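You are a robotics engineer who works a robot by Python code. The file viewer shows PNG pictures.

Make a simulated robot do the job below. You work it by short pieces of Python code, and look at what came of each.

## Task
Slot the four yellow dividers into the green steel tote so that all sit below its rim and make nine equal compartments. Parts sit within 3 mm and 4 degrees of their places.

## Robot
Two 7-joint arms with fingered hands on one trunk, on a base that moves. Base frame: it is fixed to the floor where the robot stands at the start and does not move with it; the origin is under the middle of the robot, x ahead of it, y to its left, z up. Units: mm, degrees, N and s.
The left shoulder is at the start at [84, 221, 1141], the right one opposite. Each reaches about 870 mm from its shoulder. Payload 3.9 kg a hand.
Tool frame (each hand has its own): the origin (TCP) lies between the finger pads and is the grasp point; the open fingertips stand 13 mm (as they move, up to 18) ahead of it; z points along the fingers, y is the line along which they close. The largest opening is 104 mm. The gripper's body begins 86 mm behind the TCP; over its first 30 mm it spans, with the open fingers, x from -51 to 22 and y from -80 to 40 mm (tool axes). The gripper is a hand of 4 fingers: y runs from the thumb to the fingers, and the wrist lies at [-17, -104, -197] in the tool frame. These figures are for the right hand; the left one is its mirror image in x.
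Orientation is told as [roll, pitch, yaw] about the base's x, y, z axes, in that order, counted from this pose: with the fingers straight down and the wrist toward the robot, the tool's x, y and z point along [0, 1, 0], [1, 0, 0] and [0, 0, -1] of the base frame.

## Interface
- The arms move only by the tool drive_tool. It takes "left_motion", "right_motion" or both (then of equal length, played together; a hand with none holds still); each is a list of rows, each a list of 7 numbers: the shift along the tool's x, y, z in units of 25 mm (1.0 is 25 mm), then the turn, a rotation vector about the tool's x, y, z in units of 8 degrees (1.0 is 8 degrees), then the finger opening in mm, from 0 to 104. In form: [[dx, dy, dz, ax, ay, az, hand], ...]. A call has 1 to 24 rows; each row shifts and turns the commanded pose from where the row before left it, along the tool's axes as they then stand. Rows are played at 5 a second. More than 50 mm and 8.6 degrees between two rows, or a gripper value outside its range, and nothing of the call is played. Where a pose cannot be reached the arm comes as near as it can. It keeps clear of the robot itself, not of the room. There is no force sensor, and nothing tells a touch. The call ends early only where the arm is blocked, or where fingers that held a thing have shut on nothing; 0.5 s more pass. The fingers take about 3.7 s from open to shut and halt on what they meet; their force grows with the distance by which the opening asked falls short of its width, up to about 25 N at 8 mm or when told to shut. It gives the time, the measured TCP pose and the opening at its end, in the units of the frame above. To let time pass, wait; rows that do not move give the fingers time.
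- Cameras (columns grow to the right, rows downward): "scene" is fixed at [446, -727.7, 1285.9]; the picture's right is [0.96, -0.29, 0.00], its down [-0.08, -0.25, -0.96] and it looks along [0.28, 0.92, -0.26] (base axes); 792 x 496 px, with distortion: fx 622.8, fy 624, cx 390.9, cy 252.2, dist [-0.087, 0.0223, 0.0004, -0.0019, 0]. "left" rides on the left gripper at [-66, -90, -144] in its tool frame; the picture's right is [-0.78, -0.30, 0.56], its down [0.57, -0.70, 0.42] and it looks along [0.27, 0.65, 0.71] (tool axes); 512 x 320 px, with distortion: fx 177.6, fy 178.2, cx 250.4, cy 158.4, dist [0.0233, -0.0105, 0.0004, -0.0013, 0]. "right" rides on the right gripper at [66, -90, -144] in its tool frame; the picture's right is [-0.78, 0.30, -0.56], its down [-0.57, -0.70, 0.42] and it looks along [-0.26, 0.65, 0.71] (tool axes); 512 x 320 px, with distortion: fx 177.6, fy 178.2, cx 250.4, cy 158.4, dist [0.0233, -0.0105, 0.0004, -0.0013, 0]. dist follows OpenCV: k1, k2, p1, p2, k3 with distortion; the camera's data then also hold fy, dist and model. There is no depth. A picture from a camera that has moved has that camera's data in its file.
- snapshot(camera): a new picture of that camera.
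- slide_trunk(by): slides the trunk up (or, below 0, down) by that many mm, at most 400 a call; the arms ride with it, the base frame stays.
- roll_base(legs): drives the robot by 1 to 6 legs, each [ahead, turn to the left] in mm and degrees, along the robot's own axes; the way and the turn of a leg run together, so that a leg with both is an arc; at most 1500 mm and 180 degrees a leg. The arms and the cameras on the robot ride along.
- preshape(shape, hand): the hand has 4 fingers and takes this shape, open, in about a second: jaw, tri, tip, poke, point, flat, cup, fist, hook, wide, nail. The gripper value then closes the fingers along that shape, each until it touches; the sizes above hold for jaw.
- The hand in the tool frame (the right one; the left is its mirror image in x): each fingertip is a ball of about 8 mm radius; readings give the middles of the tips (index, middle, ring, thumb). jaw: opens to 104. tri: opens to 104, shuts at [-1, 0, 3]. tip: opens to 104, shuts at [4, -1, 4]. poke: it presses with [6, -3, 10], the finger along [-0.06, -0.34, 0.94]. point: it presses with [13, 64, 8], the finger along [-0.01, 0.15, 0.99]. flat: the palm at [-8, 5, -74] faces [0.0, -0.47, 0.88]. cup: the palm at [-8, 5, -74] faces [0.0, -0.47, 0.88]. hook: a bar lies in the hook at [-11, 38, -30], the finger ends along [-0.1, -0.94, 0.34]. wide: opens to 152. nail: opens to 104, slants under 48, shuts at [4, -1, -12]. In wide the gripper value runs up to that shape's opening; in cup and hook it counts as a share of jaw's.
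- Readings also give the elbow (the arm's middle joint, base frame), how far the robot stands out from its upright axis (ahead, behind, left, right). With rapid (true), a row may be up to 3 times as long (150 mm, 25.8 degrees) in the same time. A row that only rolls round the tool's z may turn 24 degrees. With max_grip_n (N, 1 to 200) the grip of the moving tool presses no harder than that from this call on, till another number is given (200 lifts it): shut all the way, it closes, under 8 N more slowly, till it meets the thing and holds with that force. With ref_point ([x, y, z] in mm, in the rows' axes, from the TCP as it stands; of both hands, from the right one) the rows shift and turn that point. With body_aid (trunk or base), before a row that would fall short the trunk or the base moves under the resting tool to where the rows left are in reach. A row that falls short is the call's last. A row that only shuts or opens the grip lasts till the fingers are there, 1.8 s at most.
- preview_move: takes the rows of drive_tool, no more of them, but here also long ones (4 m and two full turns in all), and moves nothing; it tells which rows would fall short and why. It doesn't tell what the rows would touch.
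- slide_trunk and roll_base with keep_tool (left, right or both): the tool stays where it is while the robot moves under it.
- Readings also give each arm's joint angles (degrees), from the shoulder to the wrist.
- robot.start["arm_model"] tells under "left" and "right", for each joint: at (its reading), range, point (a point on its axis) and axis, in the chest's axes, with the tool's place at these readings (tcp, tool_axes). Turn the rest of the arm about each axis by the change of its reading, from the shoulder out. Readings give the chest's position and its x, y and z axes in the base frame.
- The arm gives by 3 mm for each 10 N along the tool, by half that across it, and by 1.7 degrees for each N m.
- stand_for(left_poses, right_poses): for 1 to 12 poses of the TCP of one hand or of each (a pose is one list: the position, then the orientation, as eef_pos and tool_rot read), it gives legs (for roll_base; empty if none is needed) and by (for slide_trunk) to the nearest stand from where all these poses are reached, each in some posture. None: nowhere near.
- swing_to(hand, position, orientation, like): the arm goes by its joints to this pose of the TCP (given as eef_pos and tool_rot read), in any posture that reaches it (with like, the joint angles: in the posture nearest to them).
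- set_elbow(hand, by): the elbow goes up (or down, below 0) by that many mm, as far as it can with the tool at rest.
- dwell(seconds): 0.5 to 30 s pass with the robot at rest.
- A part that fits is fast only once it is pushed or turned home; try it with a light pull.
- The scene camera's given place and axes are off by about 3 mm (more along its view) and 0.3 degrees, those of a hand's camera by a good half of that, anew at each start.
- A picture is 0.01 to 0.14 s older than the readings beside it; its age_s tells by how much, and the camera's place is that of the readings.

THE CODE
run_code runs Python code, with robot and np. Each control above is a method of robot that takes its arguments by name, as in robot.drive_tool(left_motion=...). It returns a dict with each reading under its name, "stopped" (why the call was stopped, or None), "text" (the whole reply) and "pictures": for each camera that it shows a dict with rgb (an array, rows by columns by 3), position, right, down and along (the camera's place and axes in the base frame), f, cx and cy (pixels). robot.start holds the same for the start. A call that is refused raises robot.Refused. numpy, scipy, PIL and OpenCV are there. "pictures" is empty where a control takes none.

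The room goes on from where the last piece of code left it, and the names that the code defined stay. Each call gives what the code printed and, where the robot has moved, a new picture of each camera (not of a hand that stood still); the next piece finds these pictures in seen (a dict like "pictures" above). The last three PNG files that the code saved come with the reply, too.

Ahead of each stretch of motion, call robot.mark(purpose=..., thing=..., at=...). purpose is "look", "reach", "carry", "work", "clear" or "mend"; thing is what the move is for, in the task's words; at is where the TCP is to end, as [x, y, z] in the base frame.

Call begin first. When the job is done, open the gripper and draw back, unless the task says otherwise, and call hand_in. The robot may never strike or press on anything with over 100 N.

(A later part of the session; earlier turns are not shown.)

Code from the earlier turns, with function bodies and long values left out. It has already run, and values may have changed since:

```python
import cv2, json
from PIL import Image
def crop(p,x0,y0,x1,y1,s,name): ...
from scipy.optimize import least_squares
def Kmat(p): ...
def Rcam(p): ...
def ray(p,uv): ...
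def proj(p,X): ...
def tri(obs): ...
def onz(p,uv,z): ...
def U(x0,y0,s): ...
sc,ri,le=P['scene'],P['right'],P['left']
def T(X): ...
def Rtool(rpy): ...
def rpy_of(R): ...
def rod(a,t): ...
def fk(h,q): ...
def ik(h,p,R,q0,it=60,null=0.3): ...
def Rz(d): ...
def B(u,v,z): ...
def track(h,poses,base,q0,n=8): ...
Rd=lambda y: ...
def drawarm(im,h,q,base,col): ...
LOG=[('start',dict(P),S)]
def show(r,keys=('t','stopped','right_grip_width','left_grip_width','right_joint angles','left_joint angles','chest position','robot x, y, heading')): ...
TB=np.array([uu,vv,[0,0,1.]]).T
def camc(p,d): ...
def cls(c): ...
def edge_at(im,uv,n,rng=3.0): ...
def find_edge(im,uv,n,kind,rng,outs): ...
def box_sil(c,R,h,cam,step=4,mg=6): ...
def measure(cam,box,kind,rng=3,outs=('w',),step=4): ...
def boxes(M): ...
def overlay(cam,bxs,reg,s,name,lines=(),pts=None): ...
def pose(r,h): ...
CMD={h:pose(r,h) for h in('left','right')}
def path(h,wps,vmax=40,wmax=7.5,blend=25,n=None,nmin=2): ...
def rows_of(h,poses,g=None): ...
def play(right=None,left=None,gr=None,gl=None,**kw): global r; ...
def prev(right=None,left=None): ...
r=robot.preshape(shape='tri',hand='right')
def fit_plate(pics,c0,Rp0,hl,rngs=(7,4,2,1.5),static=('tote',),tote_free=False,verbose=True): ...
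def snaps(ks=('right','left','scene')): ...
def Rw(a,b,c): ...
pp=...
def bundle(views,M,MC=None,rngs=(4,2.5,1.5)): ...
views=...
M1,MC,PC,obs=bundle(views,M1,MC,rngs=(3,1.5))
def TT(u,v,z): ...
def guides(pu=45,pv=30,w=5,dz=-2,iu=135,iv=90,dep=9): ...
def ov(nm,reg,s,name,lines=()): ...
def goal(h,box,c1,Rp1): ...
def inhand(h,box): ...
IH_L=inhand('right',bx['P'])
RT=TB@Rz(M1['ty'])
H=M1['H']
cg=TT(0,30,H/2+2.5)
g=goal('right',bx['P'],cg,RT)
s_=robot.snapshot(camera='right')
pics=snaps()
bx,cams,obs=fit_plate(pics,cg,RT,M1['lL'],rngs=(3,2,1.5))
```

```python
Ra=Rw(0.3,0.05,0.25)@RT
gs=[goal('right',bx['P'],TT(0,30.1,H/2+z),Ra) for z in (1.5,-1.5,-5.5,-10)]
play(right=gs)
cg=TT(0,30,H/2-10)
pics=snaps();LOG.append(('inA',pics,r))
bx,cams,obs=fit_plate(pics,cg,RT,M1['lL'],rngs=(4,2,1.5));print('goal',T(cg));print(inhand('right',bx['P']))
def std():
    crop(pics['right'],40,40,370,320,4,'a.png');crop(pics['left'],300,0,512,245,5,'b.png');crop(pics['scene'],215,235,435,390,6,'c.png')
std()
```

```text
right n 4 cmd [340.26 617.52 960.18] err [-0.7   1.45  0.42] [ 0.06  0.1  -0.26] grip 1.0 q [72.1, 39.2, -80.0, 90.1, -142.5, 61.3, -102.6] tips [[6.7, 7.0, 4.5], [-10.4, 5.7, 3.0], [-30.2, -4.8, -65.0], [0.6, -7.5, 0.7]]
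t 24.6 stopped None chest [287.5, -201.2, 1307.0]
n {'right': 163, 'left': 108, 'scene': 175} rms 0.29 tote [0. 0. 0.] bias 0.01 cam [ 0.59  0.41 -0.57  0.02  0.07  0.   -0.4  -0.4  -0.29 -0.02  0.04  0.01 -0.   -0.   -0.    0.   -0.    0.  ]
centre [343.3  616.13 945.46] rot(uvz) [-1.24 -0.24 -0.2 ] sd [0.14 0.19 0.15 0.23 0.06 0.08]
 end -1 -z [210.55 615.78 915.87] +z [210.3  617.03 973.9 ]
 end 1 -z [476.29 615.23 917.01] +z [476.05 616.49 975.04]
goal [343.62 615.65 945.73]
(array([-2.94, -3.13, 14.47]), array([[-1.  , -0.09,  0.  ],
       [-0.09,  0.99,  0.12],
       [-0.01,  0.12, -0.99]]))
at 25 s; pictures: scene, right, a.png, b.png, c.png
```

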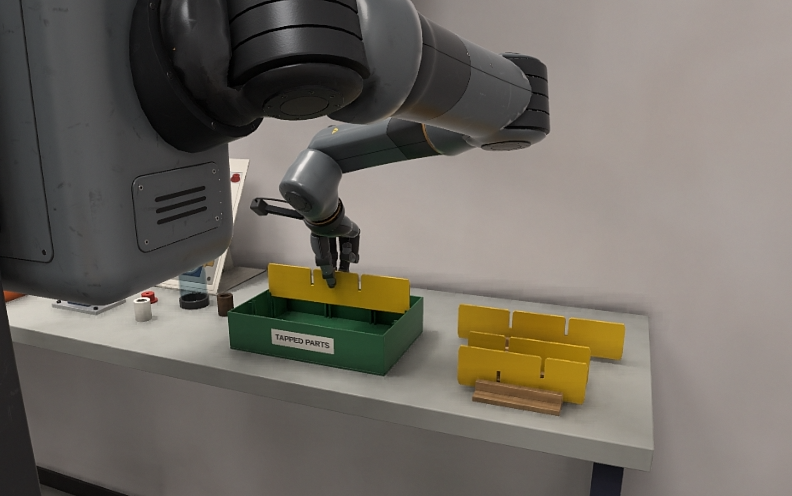

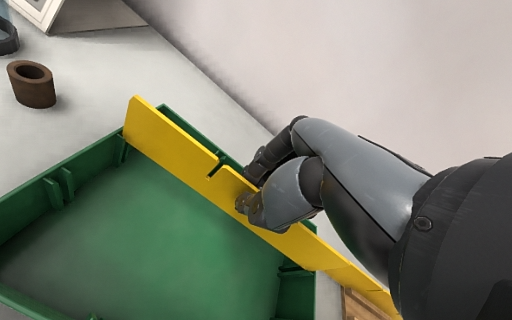

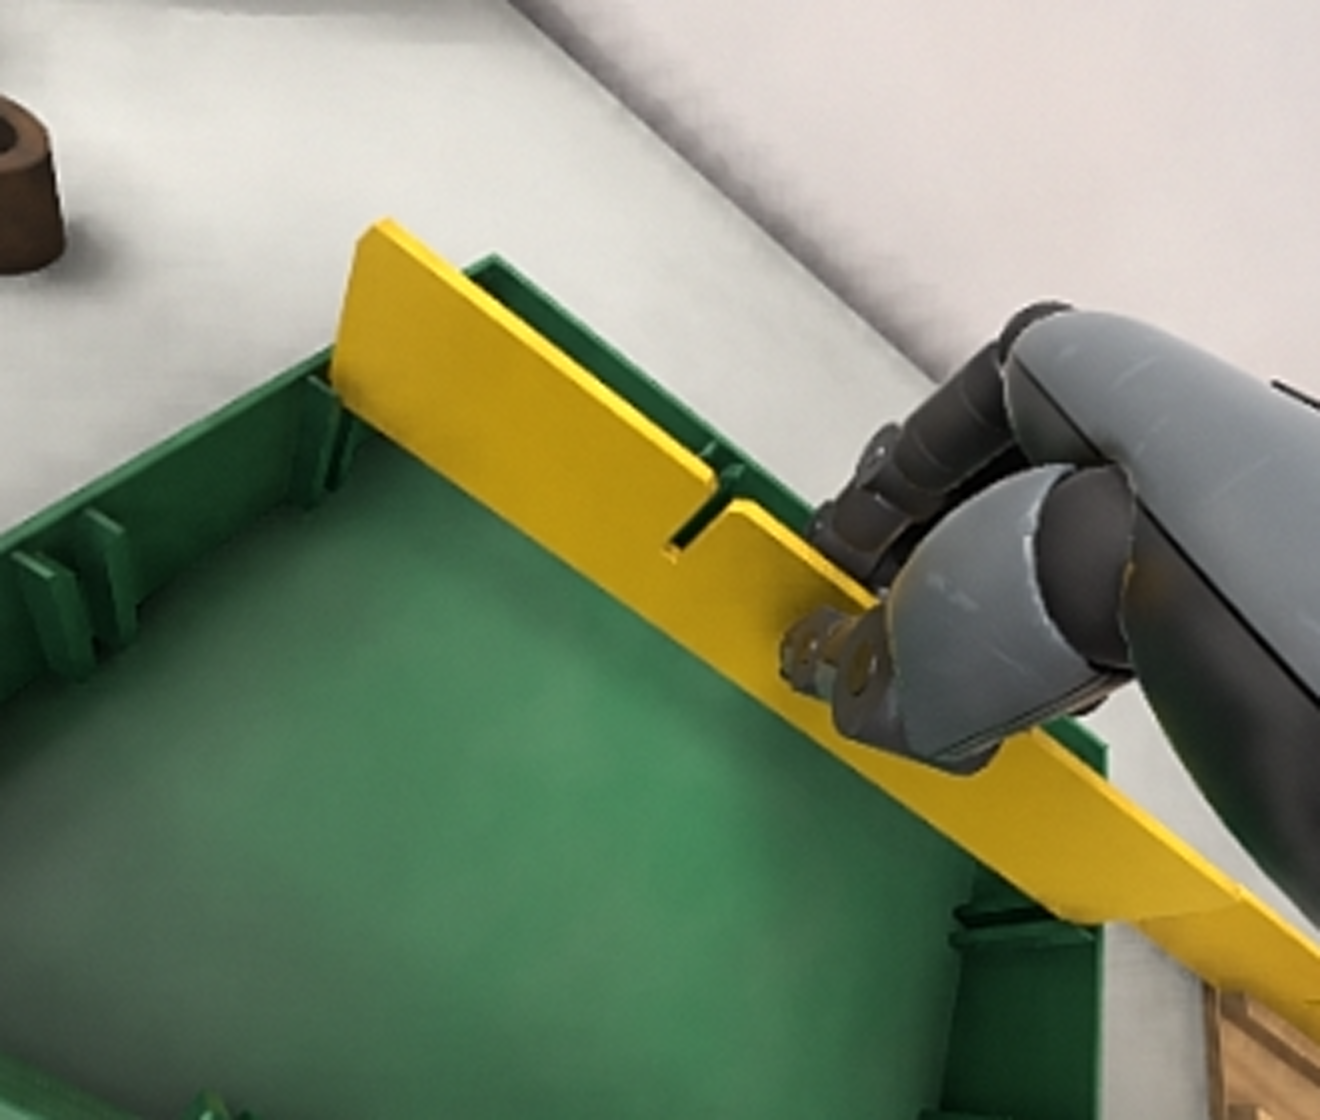

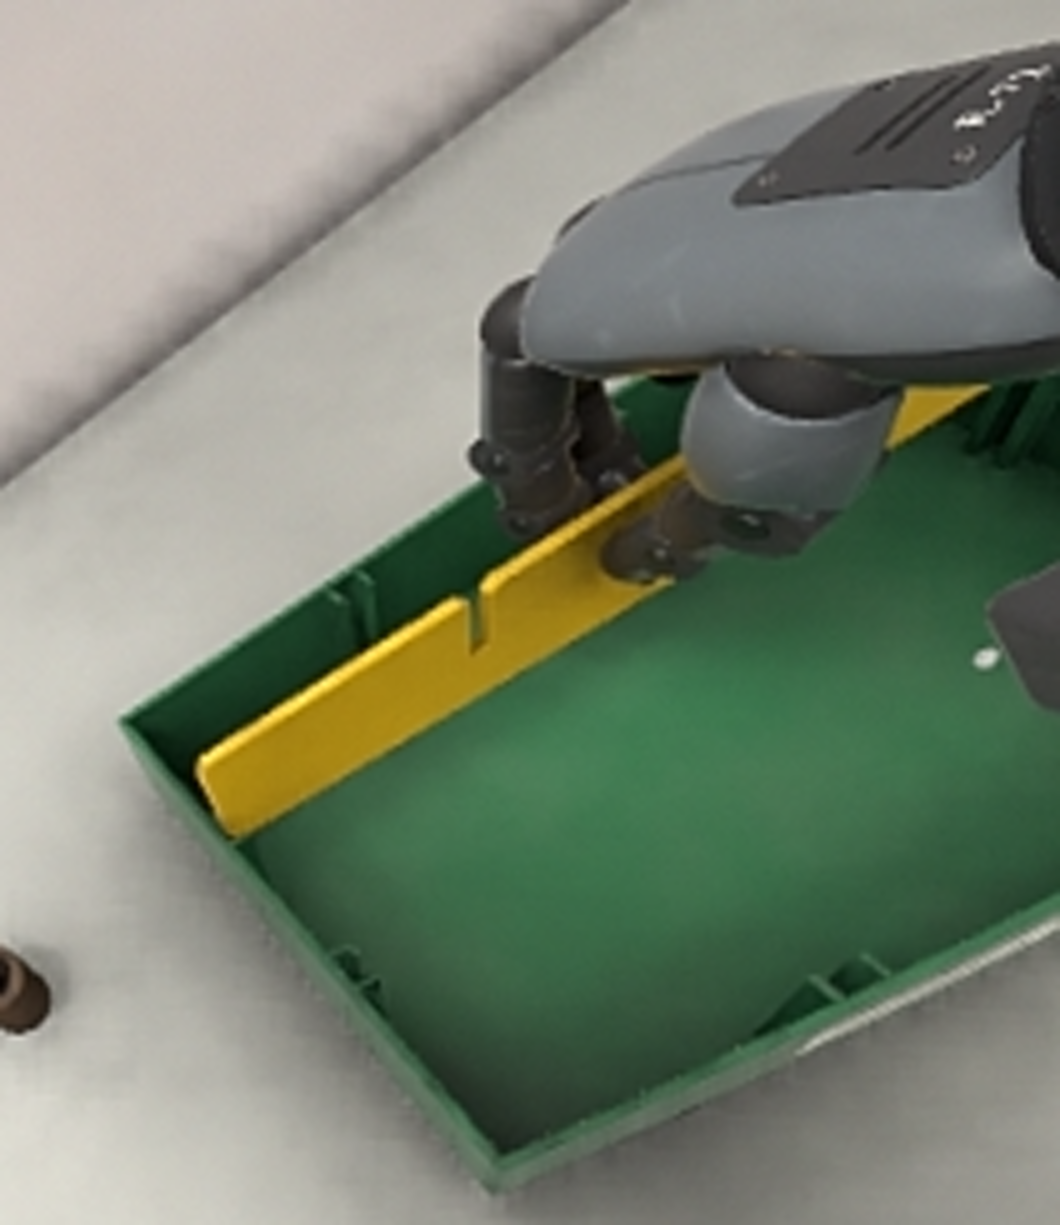

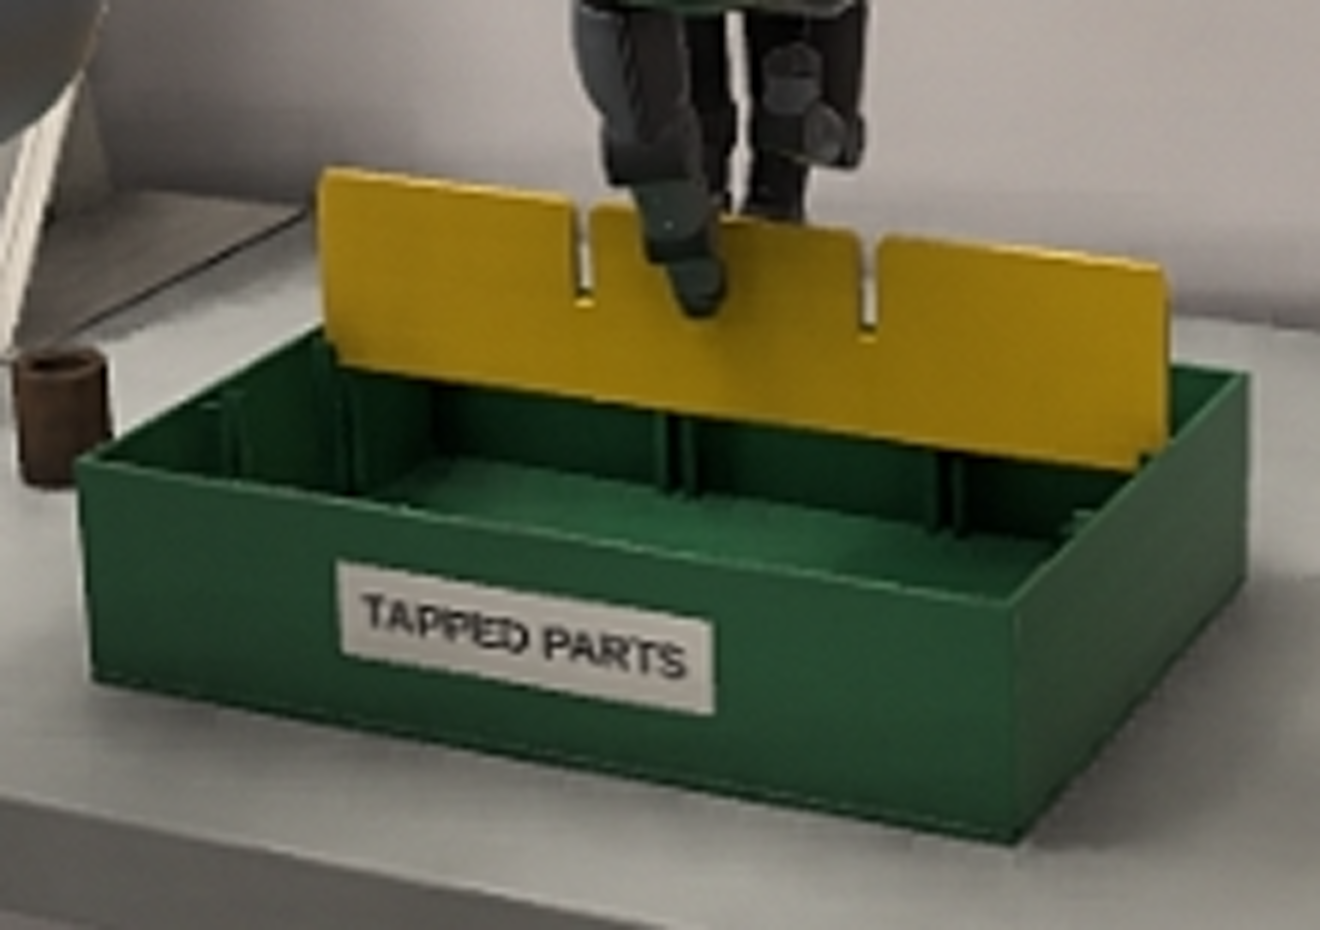

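```python
cg=TT(0,30,H/2-64)
g=goal('right',bx['P'],cg,Rw(-0.6,0,0)@RT)
play(right=path('right',[g],vmax=10))
pics=snaps();LOG.append(('downA',pics,r))
bx,cams,obs=fit_plate(pics,cg,RT,M1['lL'],rngs=(2,1.5),tote_free=True);print('goal',T(cg));print(inhand('right',bx['P']))
std()
```

```text
right n 8 cmd [340.64 616.86 906.48] err [-1.83 -0.01  2.32] [0.31 0.13 0.07] grip 1.1 q [68.2, 35.7, -82.6, 85.7, -148.9, 57.1, -99.3] tips [[6.7, 7.0, 4.5], [-10.4, 5.7, 3.0], [-30.2, -4.8, -65.0], [0.6, -7.5, 0.7]]
t 26.5 stopped None chest [287.2, -201.4, 1307.1]
n {'right': 140, 'left': 81, 'scene': 73} rms 0.25 tote [-0.18  0.21 -0.03] bias -0.11 cam [ 0.26  0.77  0.79 -0.02  0.02  0.05 -0.06 -0.38 -0.17 -0.01  0.01 -0.01 -0.   -0.   -0.    0.   -0.   -0.  ]
centre [348.08 615.1  896.32] rot(uvz) [-0.04 -0.05 -0.1 ] sd [0.46 0.35 0.26 0.32 0.09 0.12]
 end -1 -z [215.23 615.13 867.2 ] +z [215.19 615.17 925.24]
 end 1 -z [480.98 615.02 867.41] +z [480.93 615.06 925.45]
goal [343.62 615.65 891.73]
(array([-7.31, -3.54,  9.78]), array([[-1.  , -0.09,  0.01],
       [-0.09,  0.99,  0.11],
       [-0.02,  0.11, -0.99]]))
at 27 s; pictures: scene, right, a.png, b.png, c.png
```

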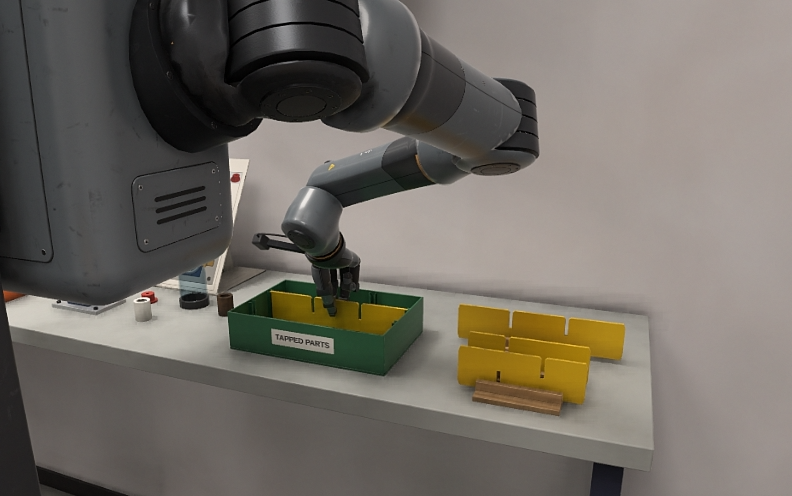

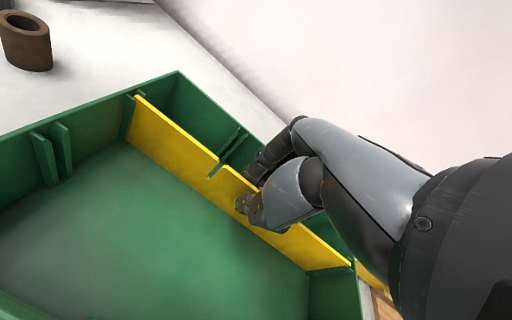

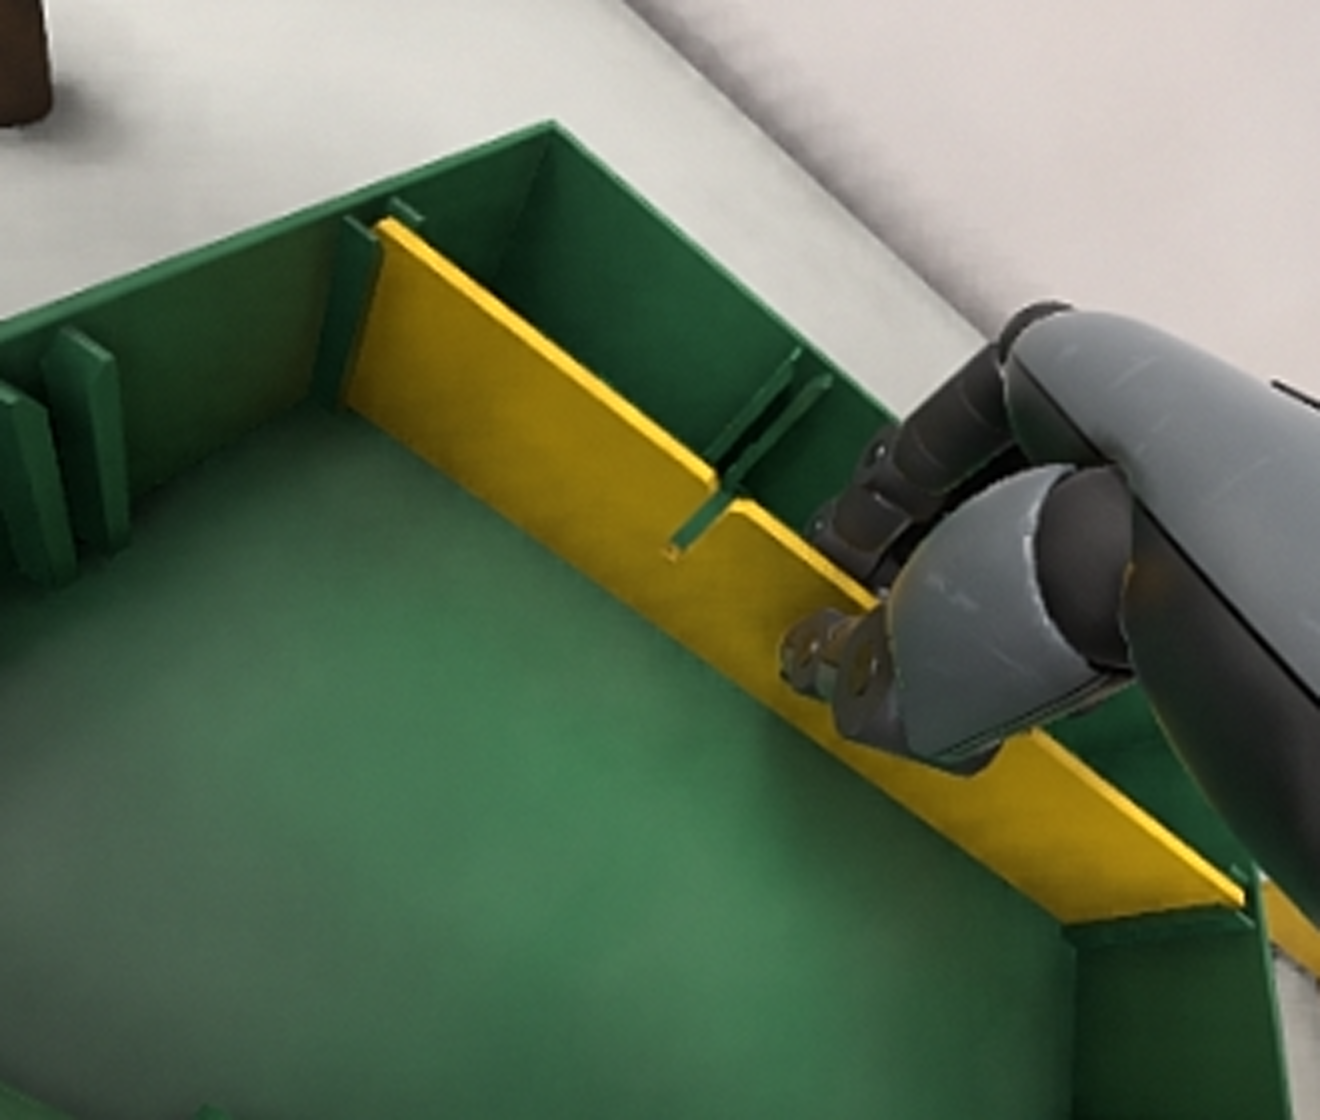

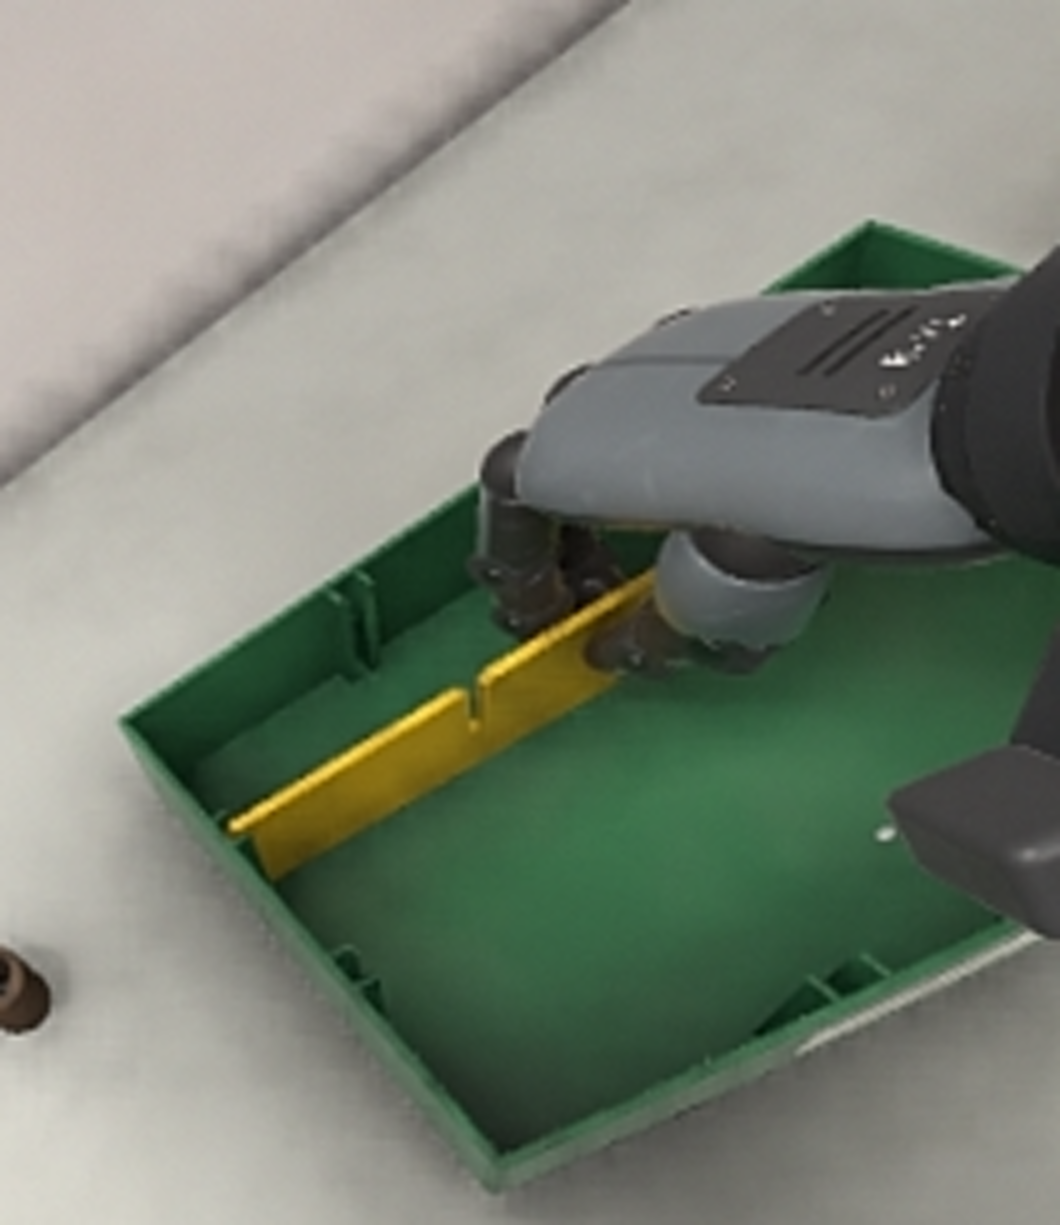

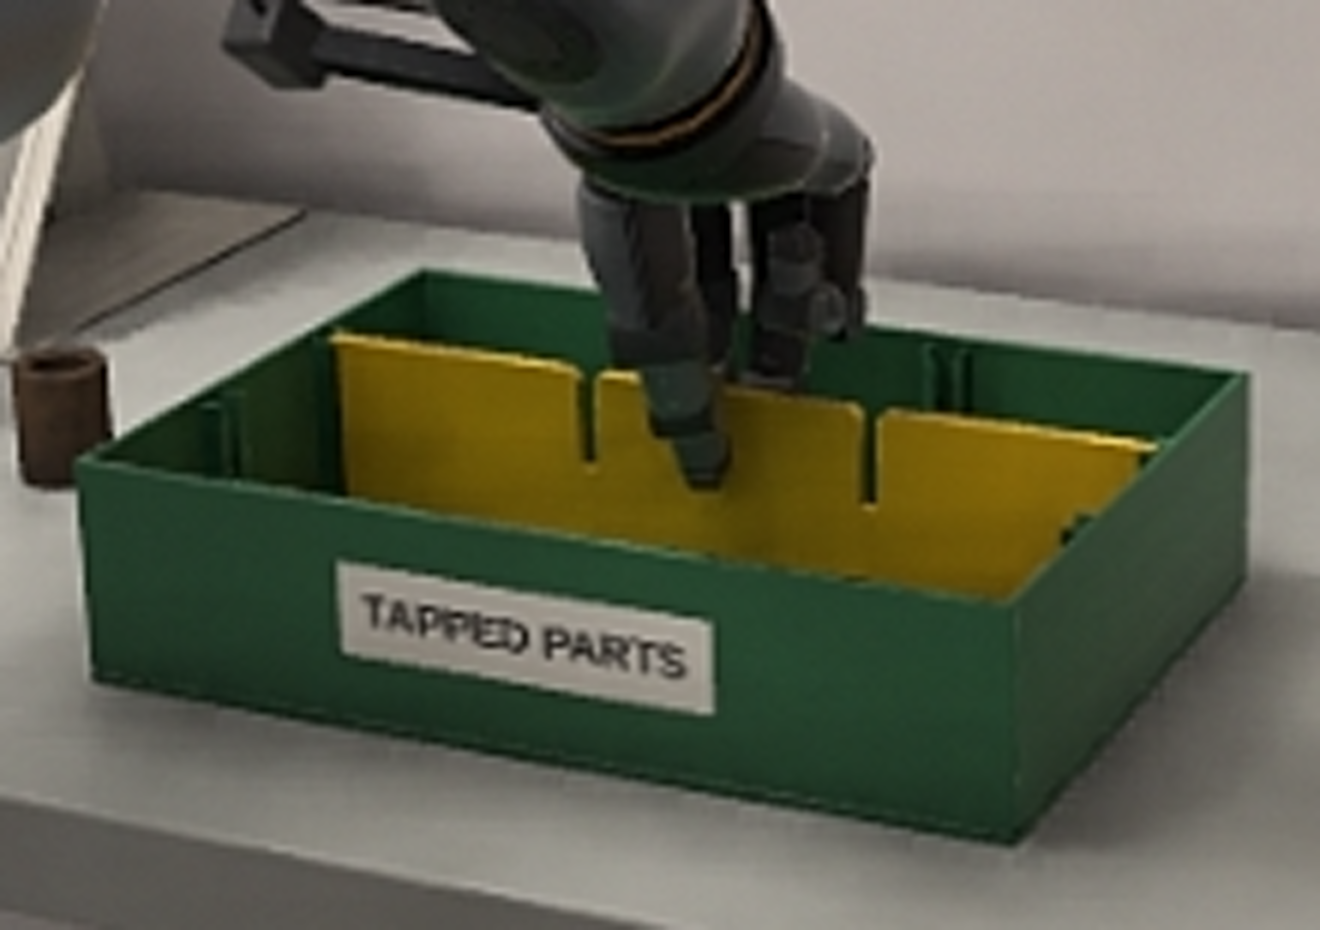

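```python
_box_sil=box_sil;NOEND=[False]
def box_sil(c,R,h,cam,step=4,mg=6):
    o=_box_sil(c,R,h,cam,step,mg)
    if NOEND[0] and h[1]<5: o=[(l,k) for l,k in o if k==0 and abs(l[0])*h[0]<h[0]-12]
    return o
NOEND[0]=True
bx,cams,obs=fit_plate(pics,cg+[0,0,2],RT,M1['lL'],rngs=(2,1.5),tote_free=True);print('goal',T(cg))
NOEND[0]=False
print('cam',T(cams['right']['position']),CMD['right'][1].T@(cams['right']['position']-CMD['right'][0]))
bx0,cams0,obs0=fit_plate(LOG[-2][1],TT(0,30,H/2-10),RT,M1['lL'],rngs=(4,2,1.5),verbose=False)
rel=Rcam(cams0['right'])@(bx0['P'][0]-cams0['right']['position']);print('rigid',T(cams['right']['position']+Rcam(cams['right']).T@rel))
ov('right',(0,50,370,320),4,'a.png',guides());ov('scene',(215,235,435,390),6,'c.png',guides())
im=pics['right']['rgb'][60:210,20:200].astype(float);im=(255*(im/255)**0.6).astype(np.uint8);Image.fromarray(cv2.resize(im,None,fx=8,fy=8,interpolation=cv2.INTER_CUBIC)).save('b.png')
```

```text
n {'right': 129, 'left': 74, 'scene': 59} rms 0.23 tote [-0.19  0.19 -0.02] bias -0.12 cam [ 0.23  0.78  0.79 -0.01  0.01  0.04 -0.13 -0.31 -0.22 -0.01  0.01 -0.02 -0.   -0.   -0.    0.   -0.   -0.  ]
centre [343.87 615.06 896.36] rot(uvz) [-0.02 -0.02 -0.08] sd [19.99  0.35  0.27  0.33  0.1   0.12]
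 end -1 -z [211.01 615.05 867.28] +z [210.98 615.07 925.33]
 end 1 -z [476.75 615.04 867.39] +z [476.73 615.06 925.43]
goal [343.62 615.65 891.73]
cam [ 284.05  507.25 1041.33] [  66.78  -88.32 -145.41]
rigid [342.7  616.66 894.2 ]
at 27 s; pictures: a.png, c.png, b.png
```

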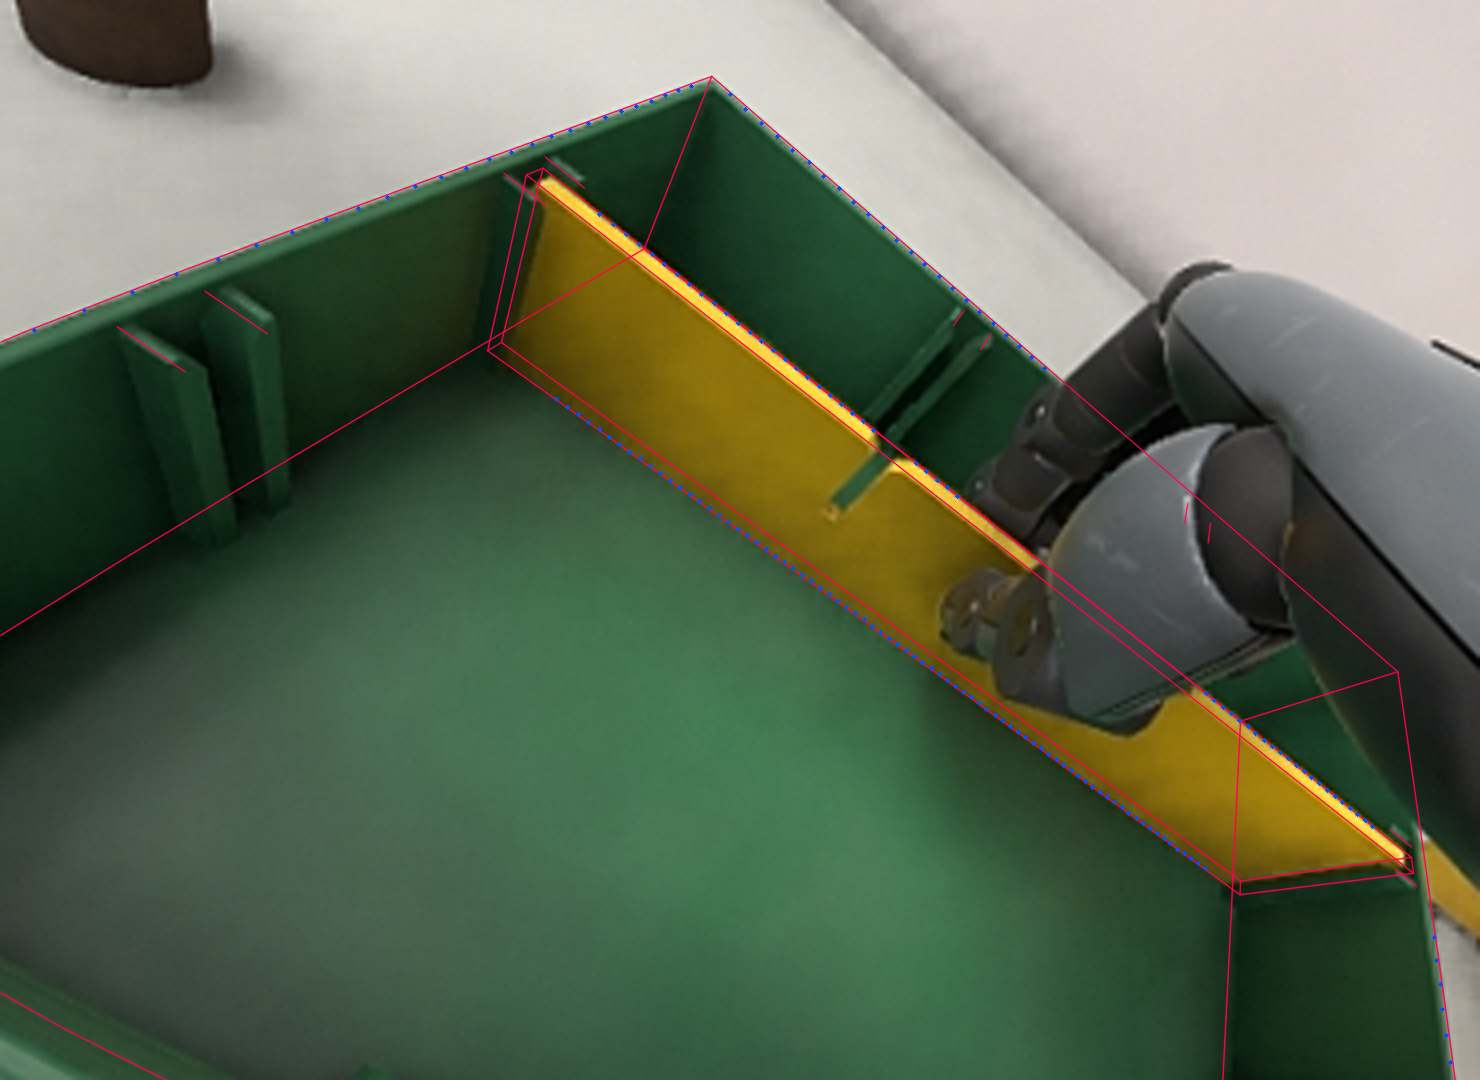

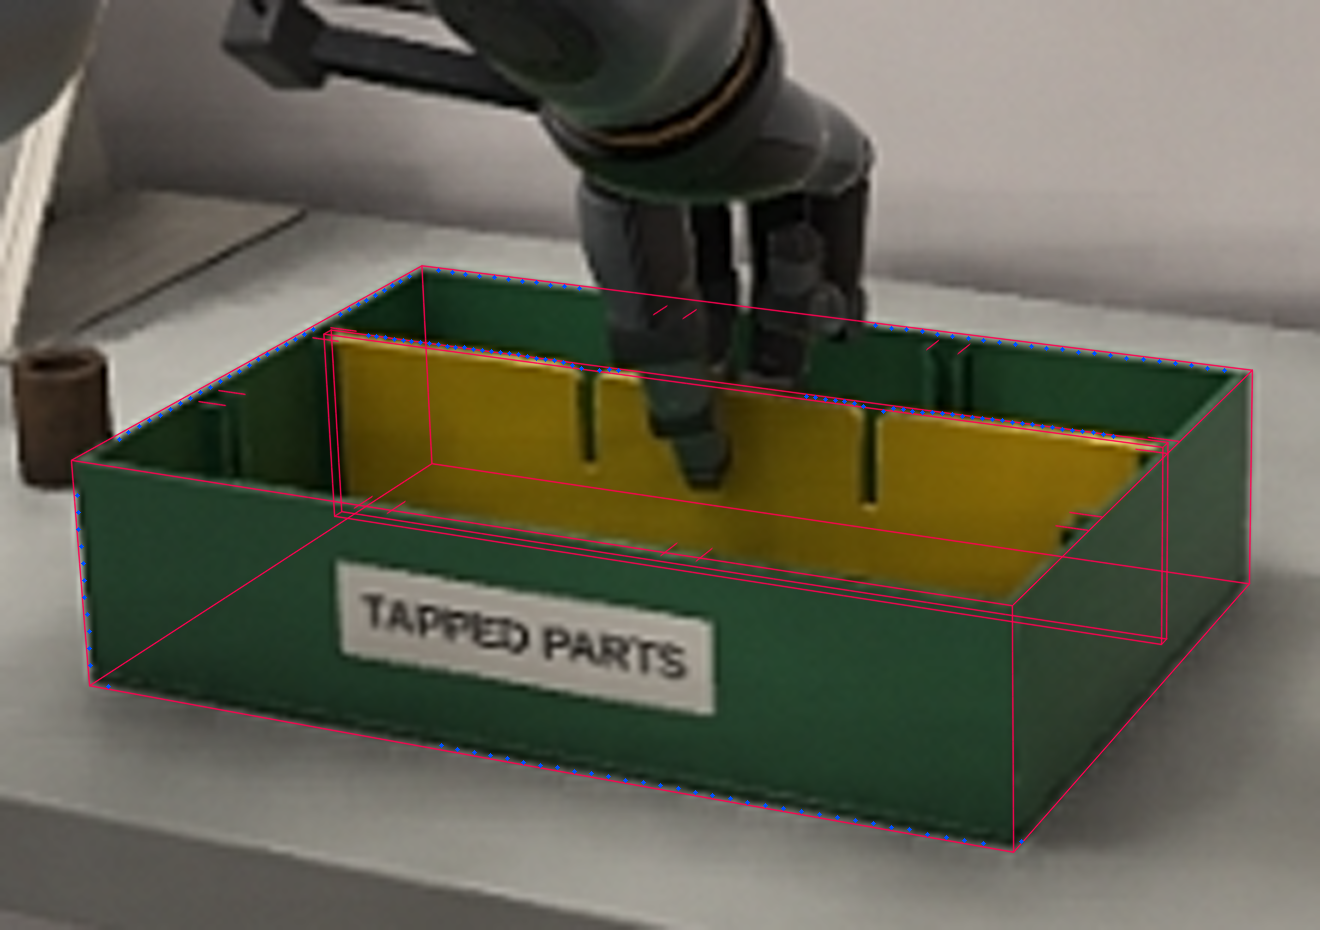

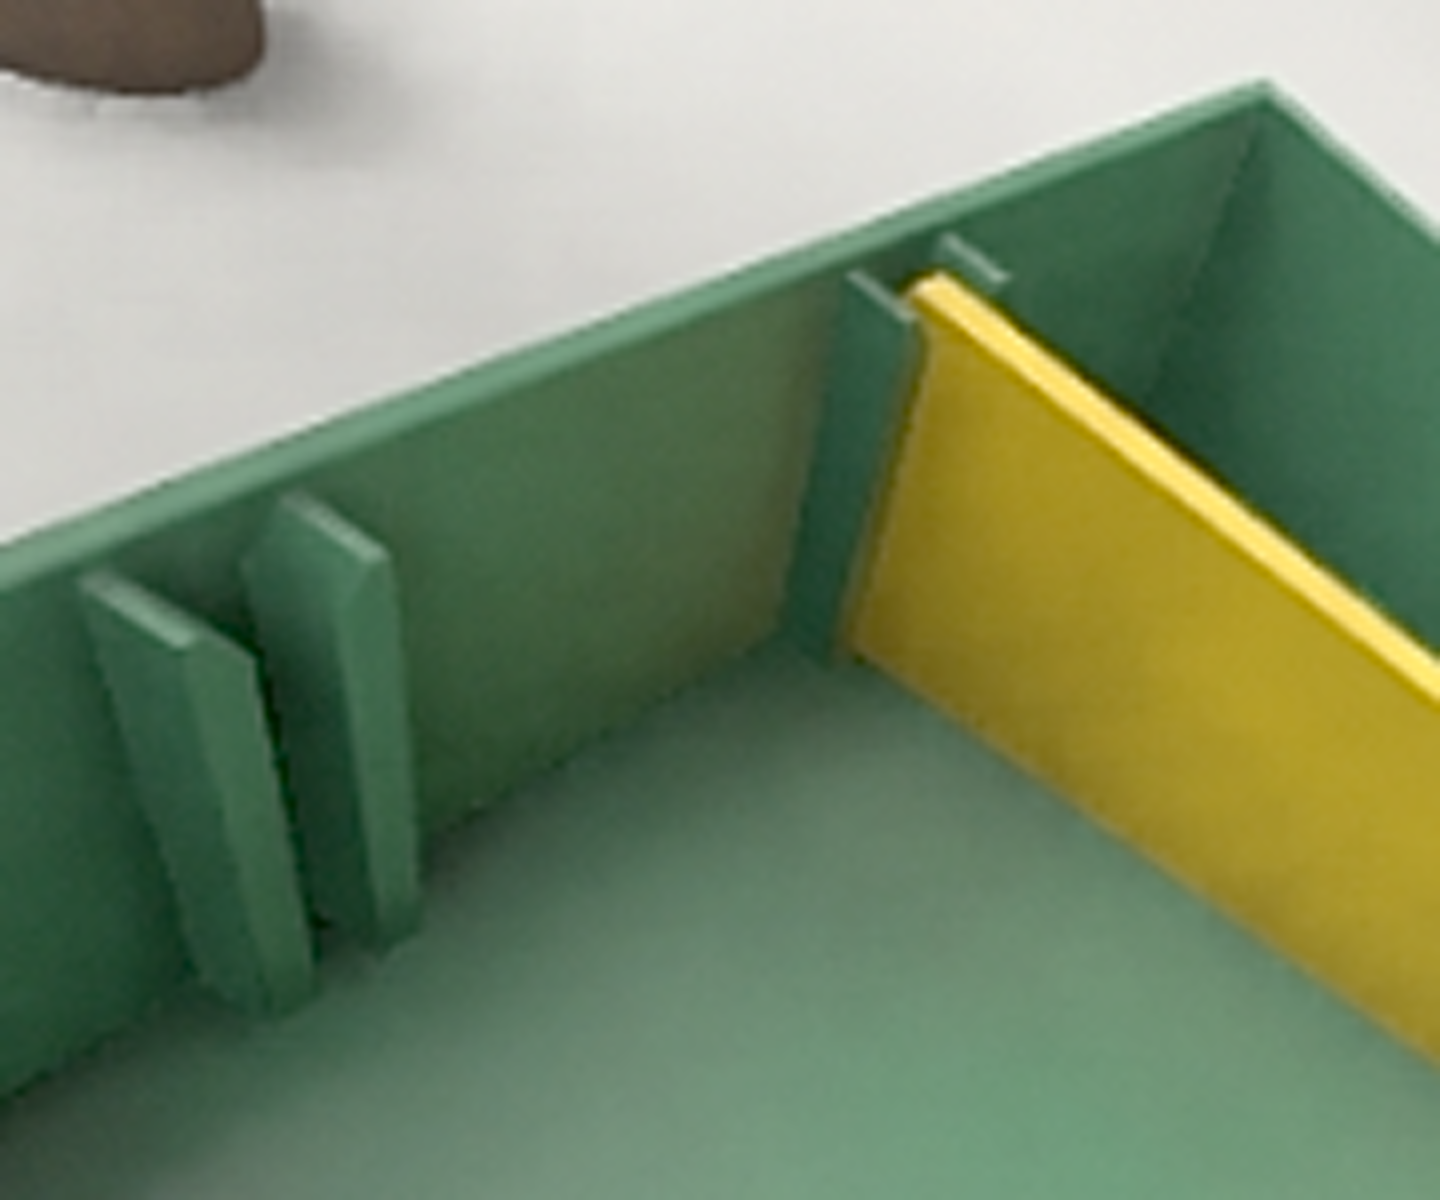

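```python
def rackcheck(pic,names):
    cam=camc(pic,MC['scene']);cam0=camc(sc,MC['scene'])
    a=cv2.cvtColor(sc['rgb'][375:425,455:600],cv2.COLOR_RGB2GRAY).astype(np.float32);b=cv2.cvtColor(pic['rgb'][375:425,455:600],cv2.COLOR_RGB2GRAY).astype(np.float32)
    cc,W=cv2.findTransformECC(a,b,np.eye(2,3,dtype=np.float32),cv2.MOTION_TRANSLATION);print('rack shift px',W[:,2],cc);return np.abs(W[:,2]).max()
assert rackcheck(pics['scene'],None)<0.7
RG=Rw(7.5,0,0)@Rd(5.5)
def grasp_pose(n,RG,dx=0,z=914): 
    pin=np.array([-0.8,-1.2,2.7])
    return B(M1[n+'u']+dx+1.0,M1[n+'v']-0.8,z-2.7)-RG@pin,RG
gp=grasp_pose('S2',RG,3);print(T(gp[0]))
up=lambda g,d:(g[0]+np.array([0,0,d]),g[1])
robot.mark(purpose='clear',thing='first long yellow divider',at=up(CMD['right'],55)[0].tolist())
c0=CMD['right']
play(right=[up(c0,1.5),up(c0,1.5)],gr=[0,22])
robot.mark(purpose='reach',thing='first short yellow divider',at=gp[0].tolist())
pp=path('right',[up(c0,75),up(gp,68),up(gp,24)],vmax=38,blend=25)
pp+=[up(gp,13),up(gp,4),gp]
print([T(p).round().tolist() for p,R in pp]);prev(right=pp)
play(right=pp,gr=24)
pics=snaps(('right','scene'));LOG.append(('atS2',pics,r))
crop(pics['right'],70,60,330,280,5,'a.png')
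```

```text
rack shift px [-0.79  0.27] 0.927747004714296
Traceback (most recent call last):
  File "code22", line 6, in <module>
    assert rackcheck(pics['scene'],None)<0.7
           ^^^^^^^^^^^^^^^^^^^^^^^^^^^^^^^^^
AssertionError
at 27 s; pictures: none, as the robot has not moved
```

```python
for k in (1,2,3,4): rackcheck(LOG[k][1]['scene'],None)
im=np.vstack([sc['rgb'][295:425,440:640],pics['scene']['rgb'][295:425,440:640]])
Image.fromarray(cv2.resize(im,None,fx=5,fy=5,interpolation=cv2.INTER_CUBIC)).save('a.png')
cam=camc(pics['scene'],MC['scene']);b_=boxes(M1)
overlay(cam,[b_[k] for k in('L1','S1','S2')],(440,295,640,425),7,'b.png')
for pic in (sc,pics['scene']):
  cam=camc(pic,MC['scene'])
  for n in('L1','S1','S2'):
    e=measure(cam,b_[n],'y',3);c,R,h=b_[n]
    if not len(e): continue
    d=((e[:,3:5]-proj(cam,c+(e[:,:3]*h)@R.T))*e[:,5:7]).sum(1)
    print(n,{k:(np.median(d[m]).round(2) if m.any() else None) for k,m in dict(l=e[:,0]==-1,r=e[:,0]==1,t=e[:,2]==1,b=e[:,2]==-1).items()})
```

```text
rack shift px [-0.16 -0.08] 0.9912162538694009
rack shift px [0.5  0.02] 0.9595203651508608
rack shift px [0.52 0.02] 0.9729789375850775
rack shift px [-0.1   0.06] 0.9748195375998244
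L1 {'l': np.float64(0.07), 'r': np.float64(0.33), 't': np.float64(-0.12), 'b': None}
S1 {'l': None, 'r': np.float64(-0.09), 't': None, 'b': None}
S2 {'l': np.float64(-0.1), 'r': np.float64(-0.04), 't': None, 'b': np.float64(-0.14)}
L1 {'l': np.float64(0.11), 'r': np.float64(-0.31), 't': np.float64(-0.04), 'b': np.float64(-0.0)}
S1 {'l': np.float64(0.0), 'r': np.float64(0.0), 't': None, 'b': None}
S2 {'l': np.float64(-0.11), 'r': np.float64(0.49), 't': np.float64(0.2), 'b': np.float64(-0.07)}
at 27 s; pictures: a.png, b.png
```

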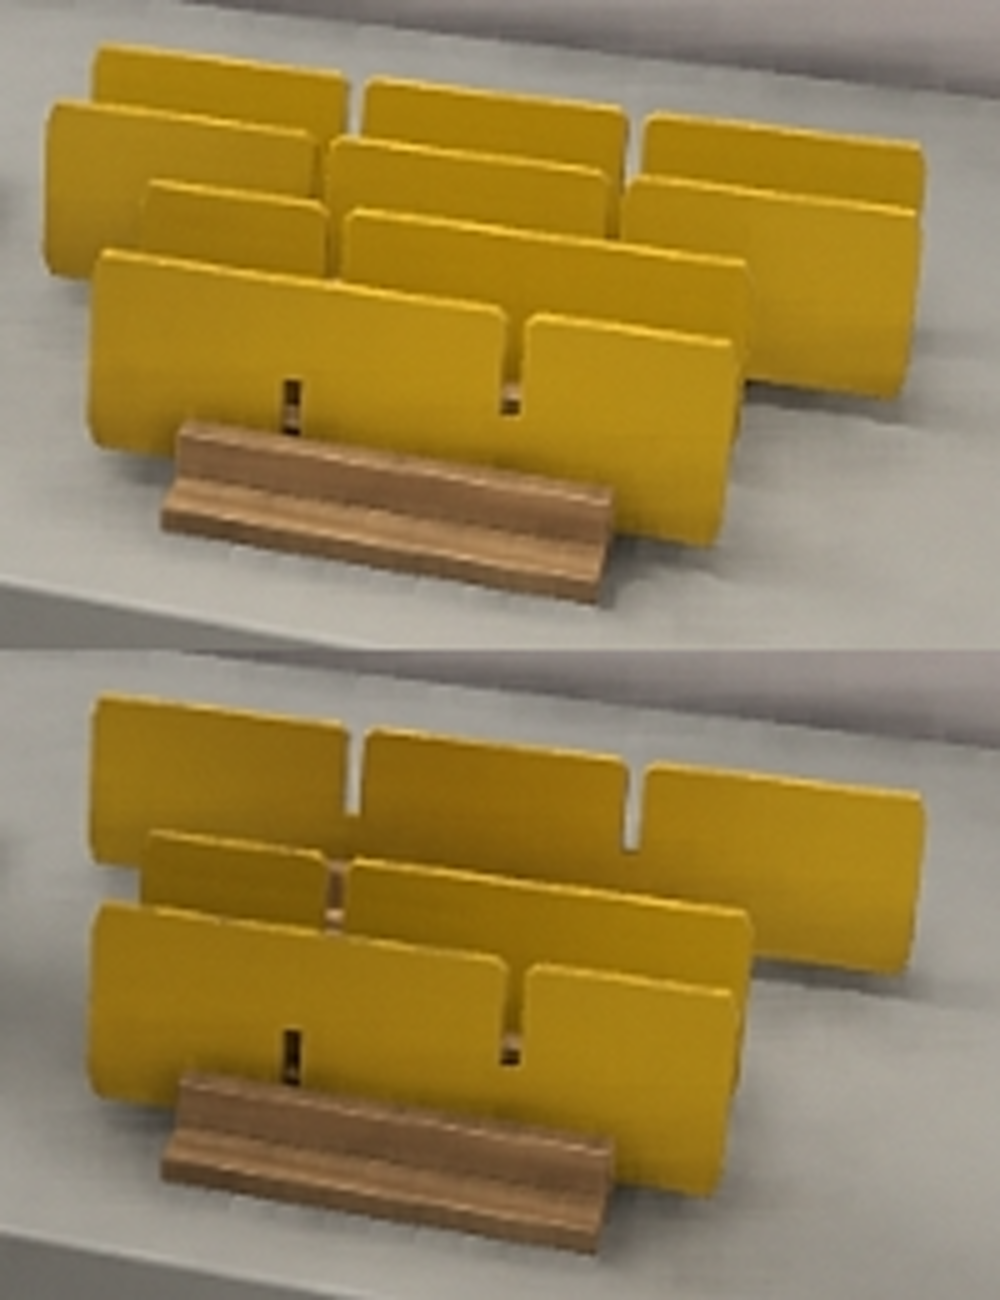

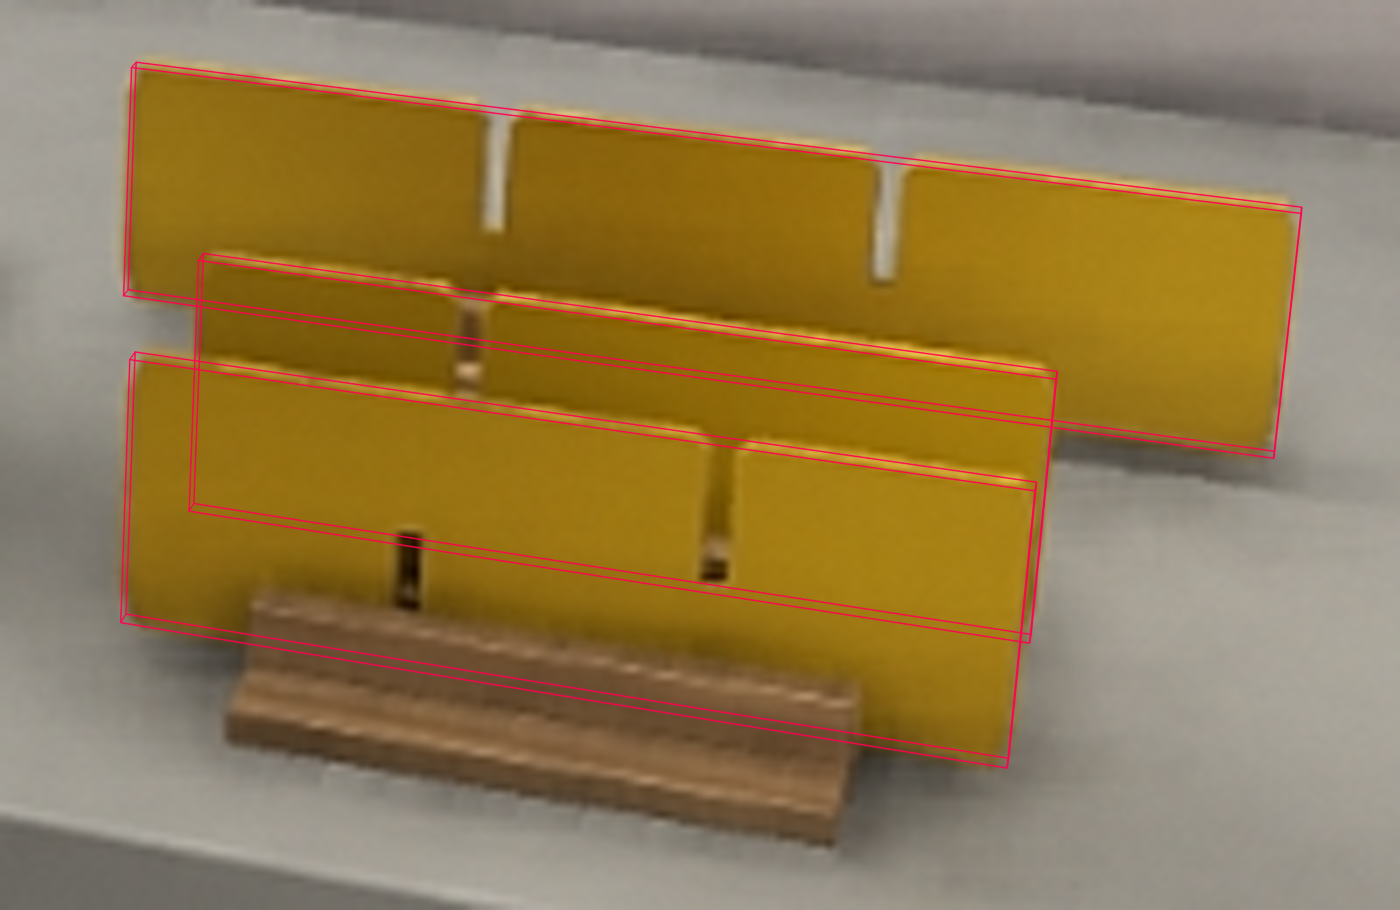

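```python
RG=Rw(7.5,0,0)@Rd(5.5)
def grasp_pose(n,RG,dx=0,z=914): 
    pin=np.array([-0.8,-1.2,2.7])
    return B(M1[n+'u']+dx+1.0,M1[n+'v']-0.8,z-2.7)-RG@pin,RG
gp=grasp_pose('S2',RG,3);print(T(gp[0]))
up=lambda g,d:(g[0]+np.array([0,0,d]),g[1])
c0=CMD['right']
pp=path('right',[up(c0,75),up(gp,68),up(gp,24)],vmax=38,blend=25)+[up(gp,13),up(gp,4),gp]
print([T(p).round().tolist() for p,R in pp]);t_=prev(right=pp);assert 'every row is in reach' in t_['text']
robot.mark(purpose='clear',thing='first long yellow divider',at=up(CMD['right'],55)[0].tolist())
play(right=[c0],gr=[22])
assert r['right_grip_width']>15
robot.mark(purpose='reach',thing='first short yellow divider',at=gp[0].tolist())
play(right=pp,gr=22)
pics=snaps(('right','scene'));LOG.append(('atS2',pics,r))
crop(pics['right'],70,60,330,280,5,'a.png');crop(pics['scene'],215,235,435,390,6,'c.png')
```

```text
[684.67 496.79 914.12]
[[341.0, 617.0, 919.0], [341.0, 617.0, 946.0], [347.0, 615.0, 976.0], [376.0, 604.0, 982.0], [412.0, 592.0, 982.0], [446.0, 580.0, 982.0], [481.0, 568.0, 982.0], [515.0, 556.0, 982.0], [550.0, 544.0, 982.0], [584.0, 532.0, 982.0], [620.0, 520.0, 982.0], [655.0, 507.0, 982.0], [681.0, 498.0, 973.0], [685.0, 497.0, 951.0], [685.0, 497.0, 938.0], [685.0, 497.0, 927.0], [685.0, 497.0, 918.0], [685.0, 497.0, 914.0]]
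every row is in reach
right fingertips at the last pose, as now bent (base frame): [[843.0, -23.0, 911.0], [858.0, -34.0, 912.0], [862.0, -60.0, 978.0], [841.0, -40.0, 912.0]]
right n 1 cmd [340.64 616.86 906.48] err [-3.37  0.81  0.02] [0.31 0.03 0.16] grip 21.6 q [68.1, 35.5, -82.7, 85.5, -149.0, 57.0, -99.3] tips [[8.4, 19.1, 3.8], [-10.9, 19.0, 4.6], [-30.2, -7.4, -54.2], [-0.1, -20.5, 3.1]]
t 28.0 stopped None chest [287.3, -201.3, 1307.0]
right n 18 cmd [684.67 496.79 914.12] err [-0.5   1.1  -0.52] [-0.08  0.12 -0.23] grip 21.7 q [51.3, 96.1, -85.6, 117.2, -157.5, 24.8, -100.5] tips [[8.4, 19.1, 3.8], [-10.9, 19.0, 4.6], [-30.2, -7.4, -54.2], [-0.1, -20.5, 3.1]]
t 31.9 stopped None chest [287.5, -201.3, 1307.0]
at 32 s; pictures: scene, right, a.png, c.png
```

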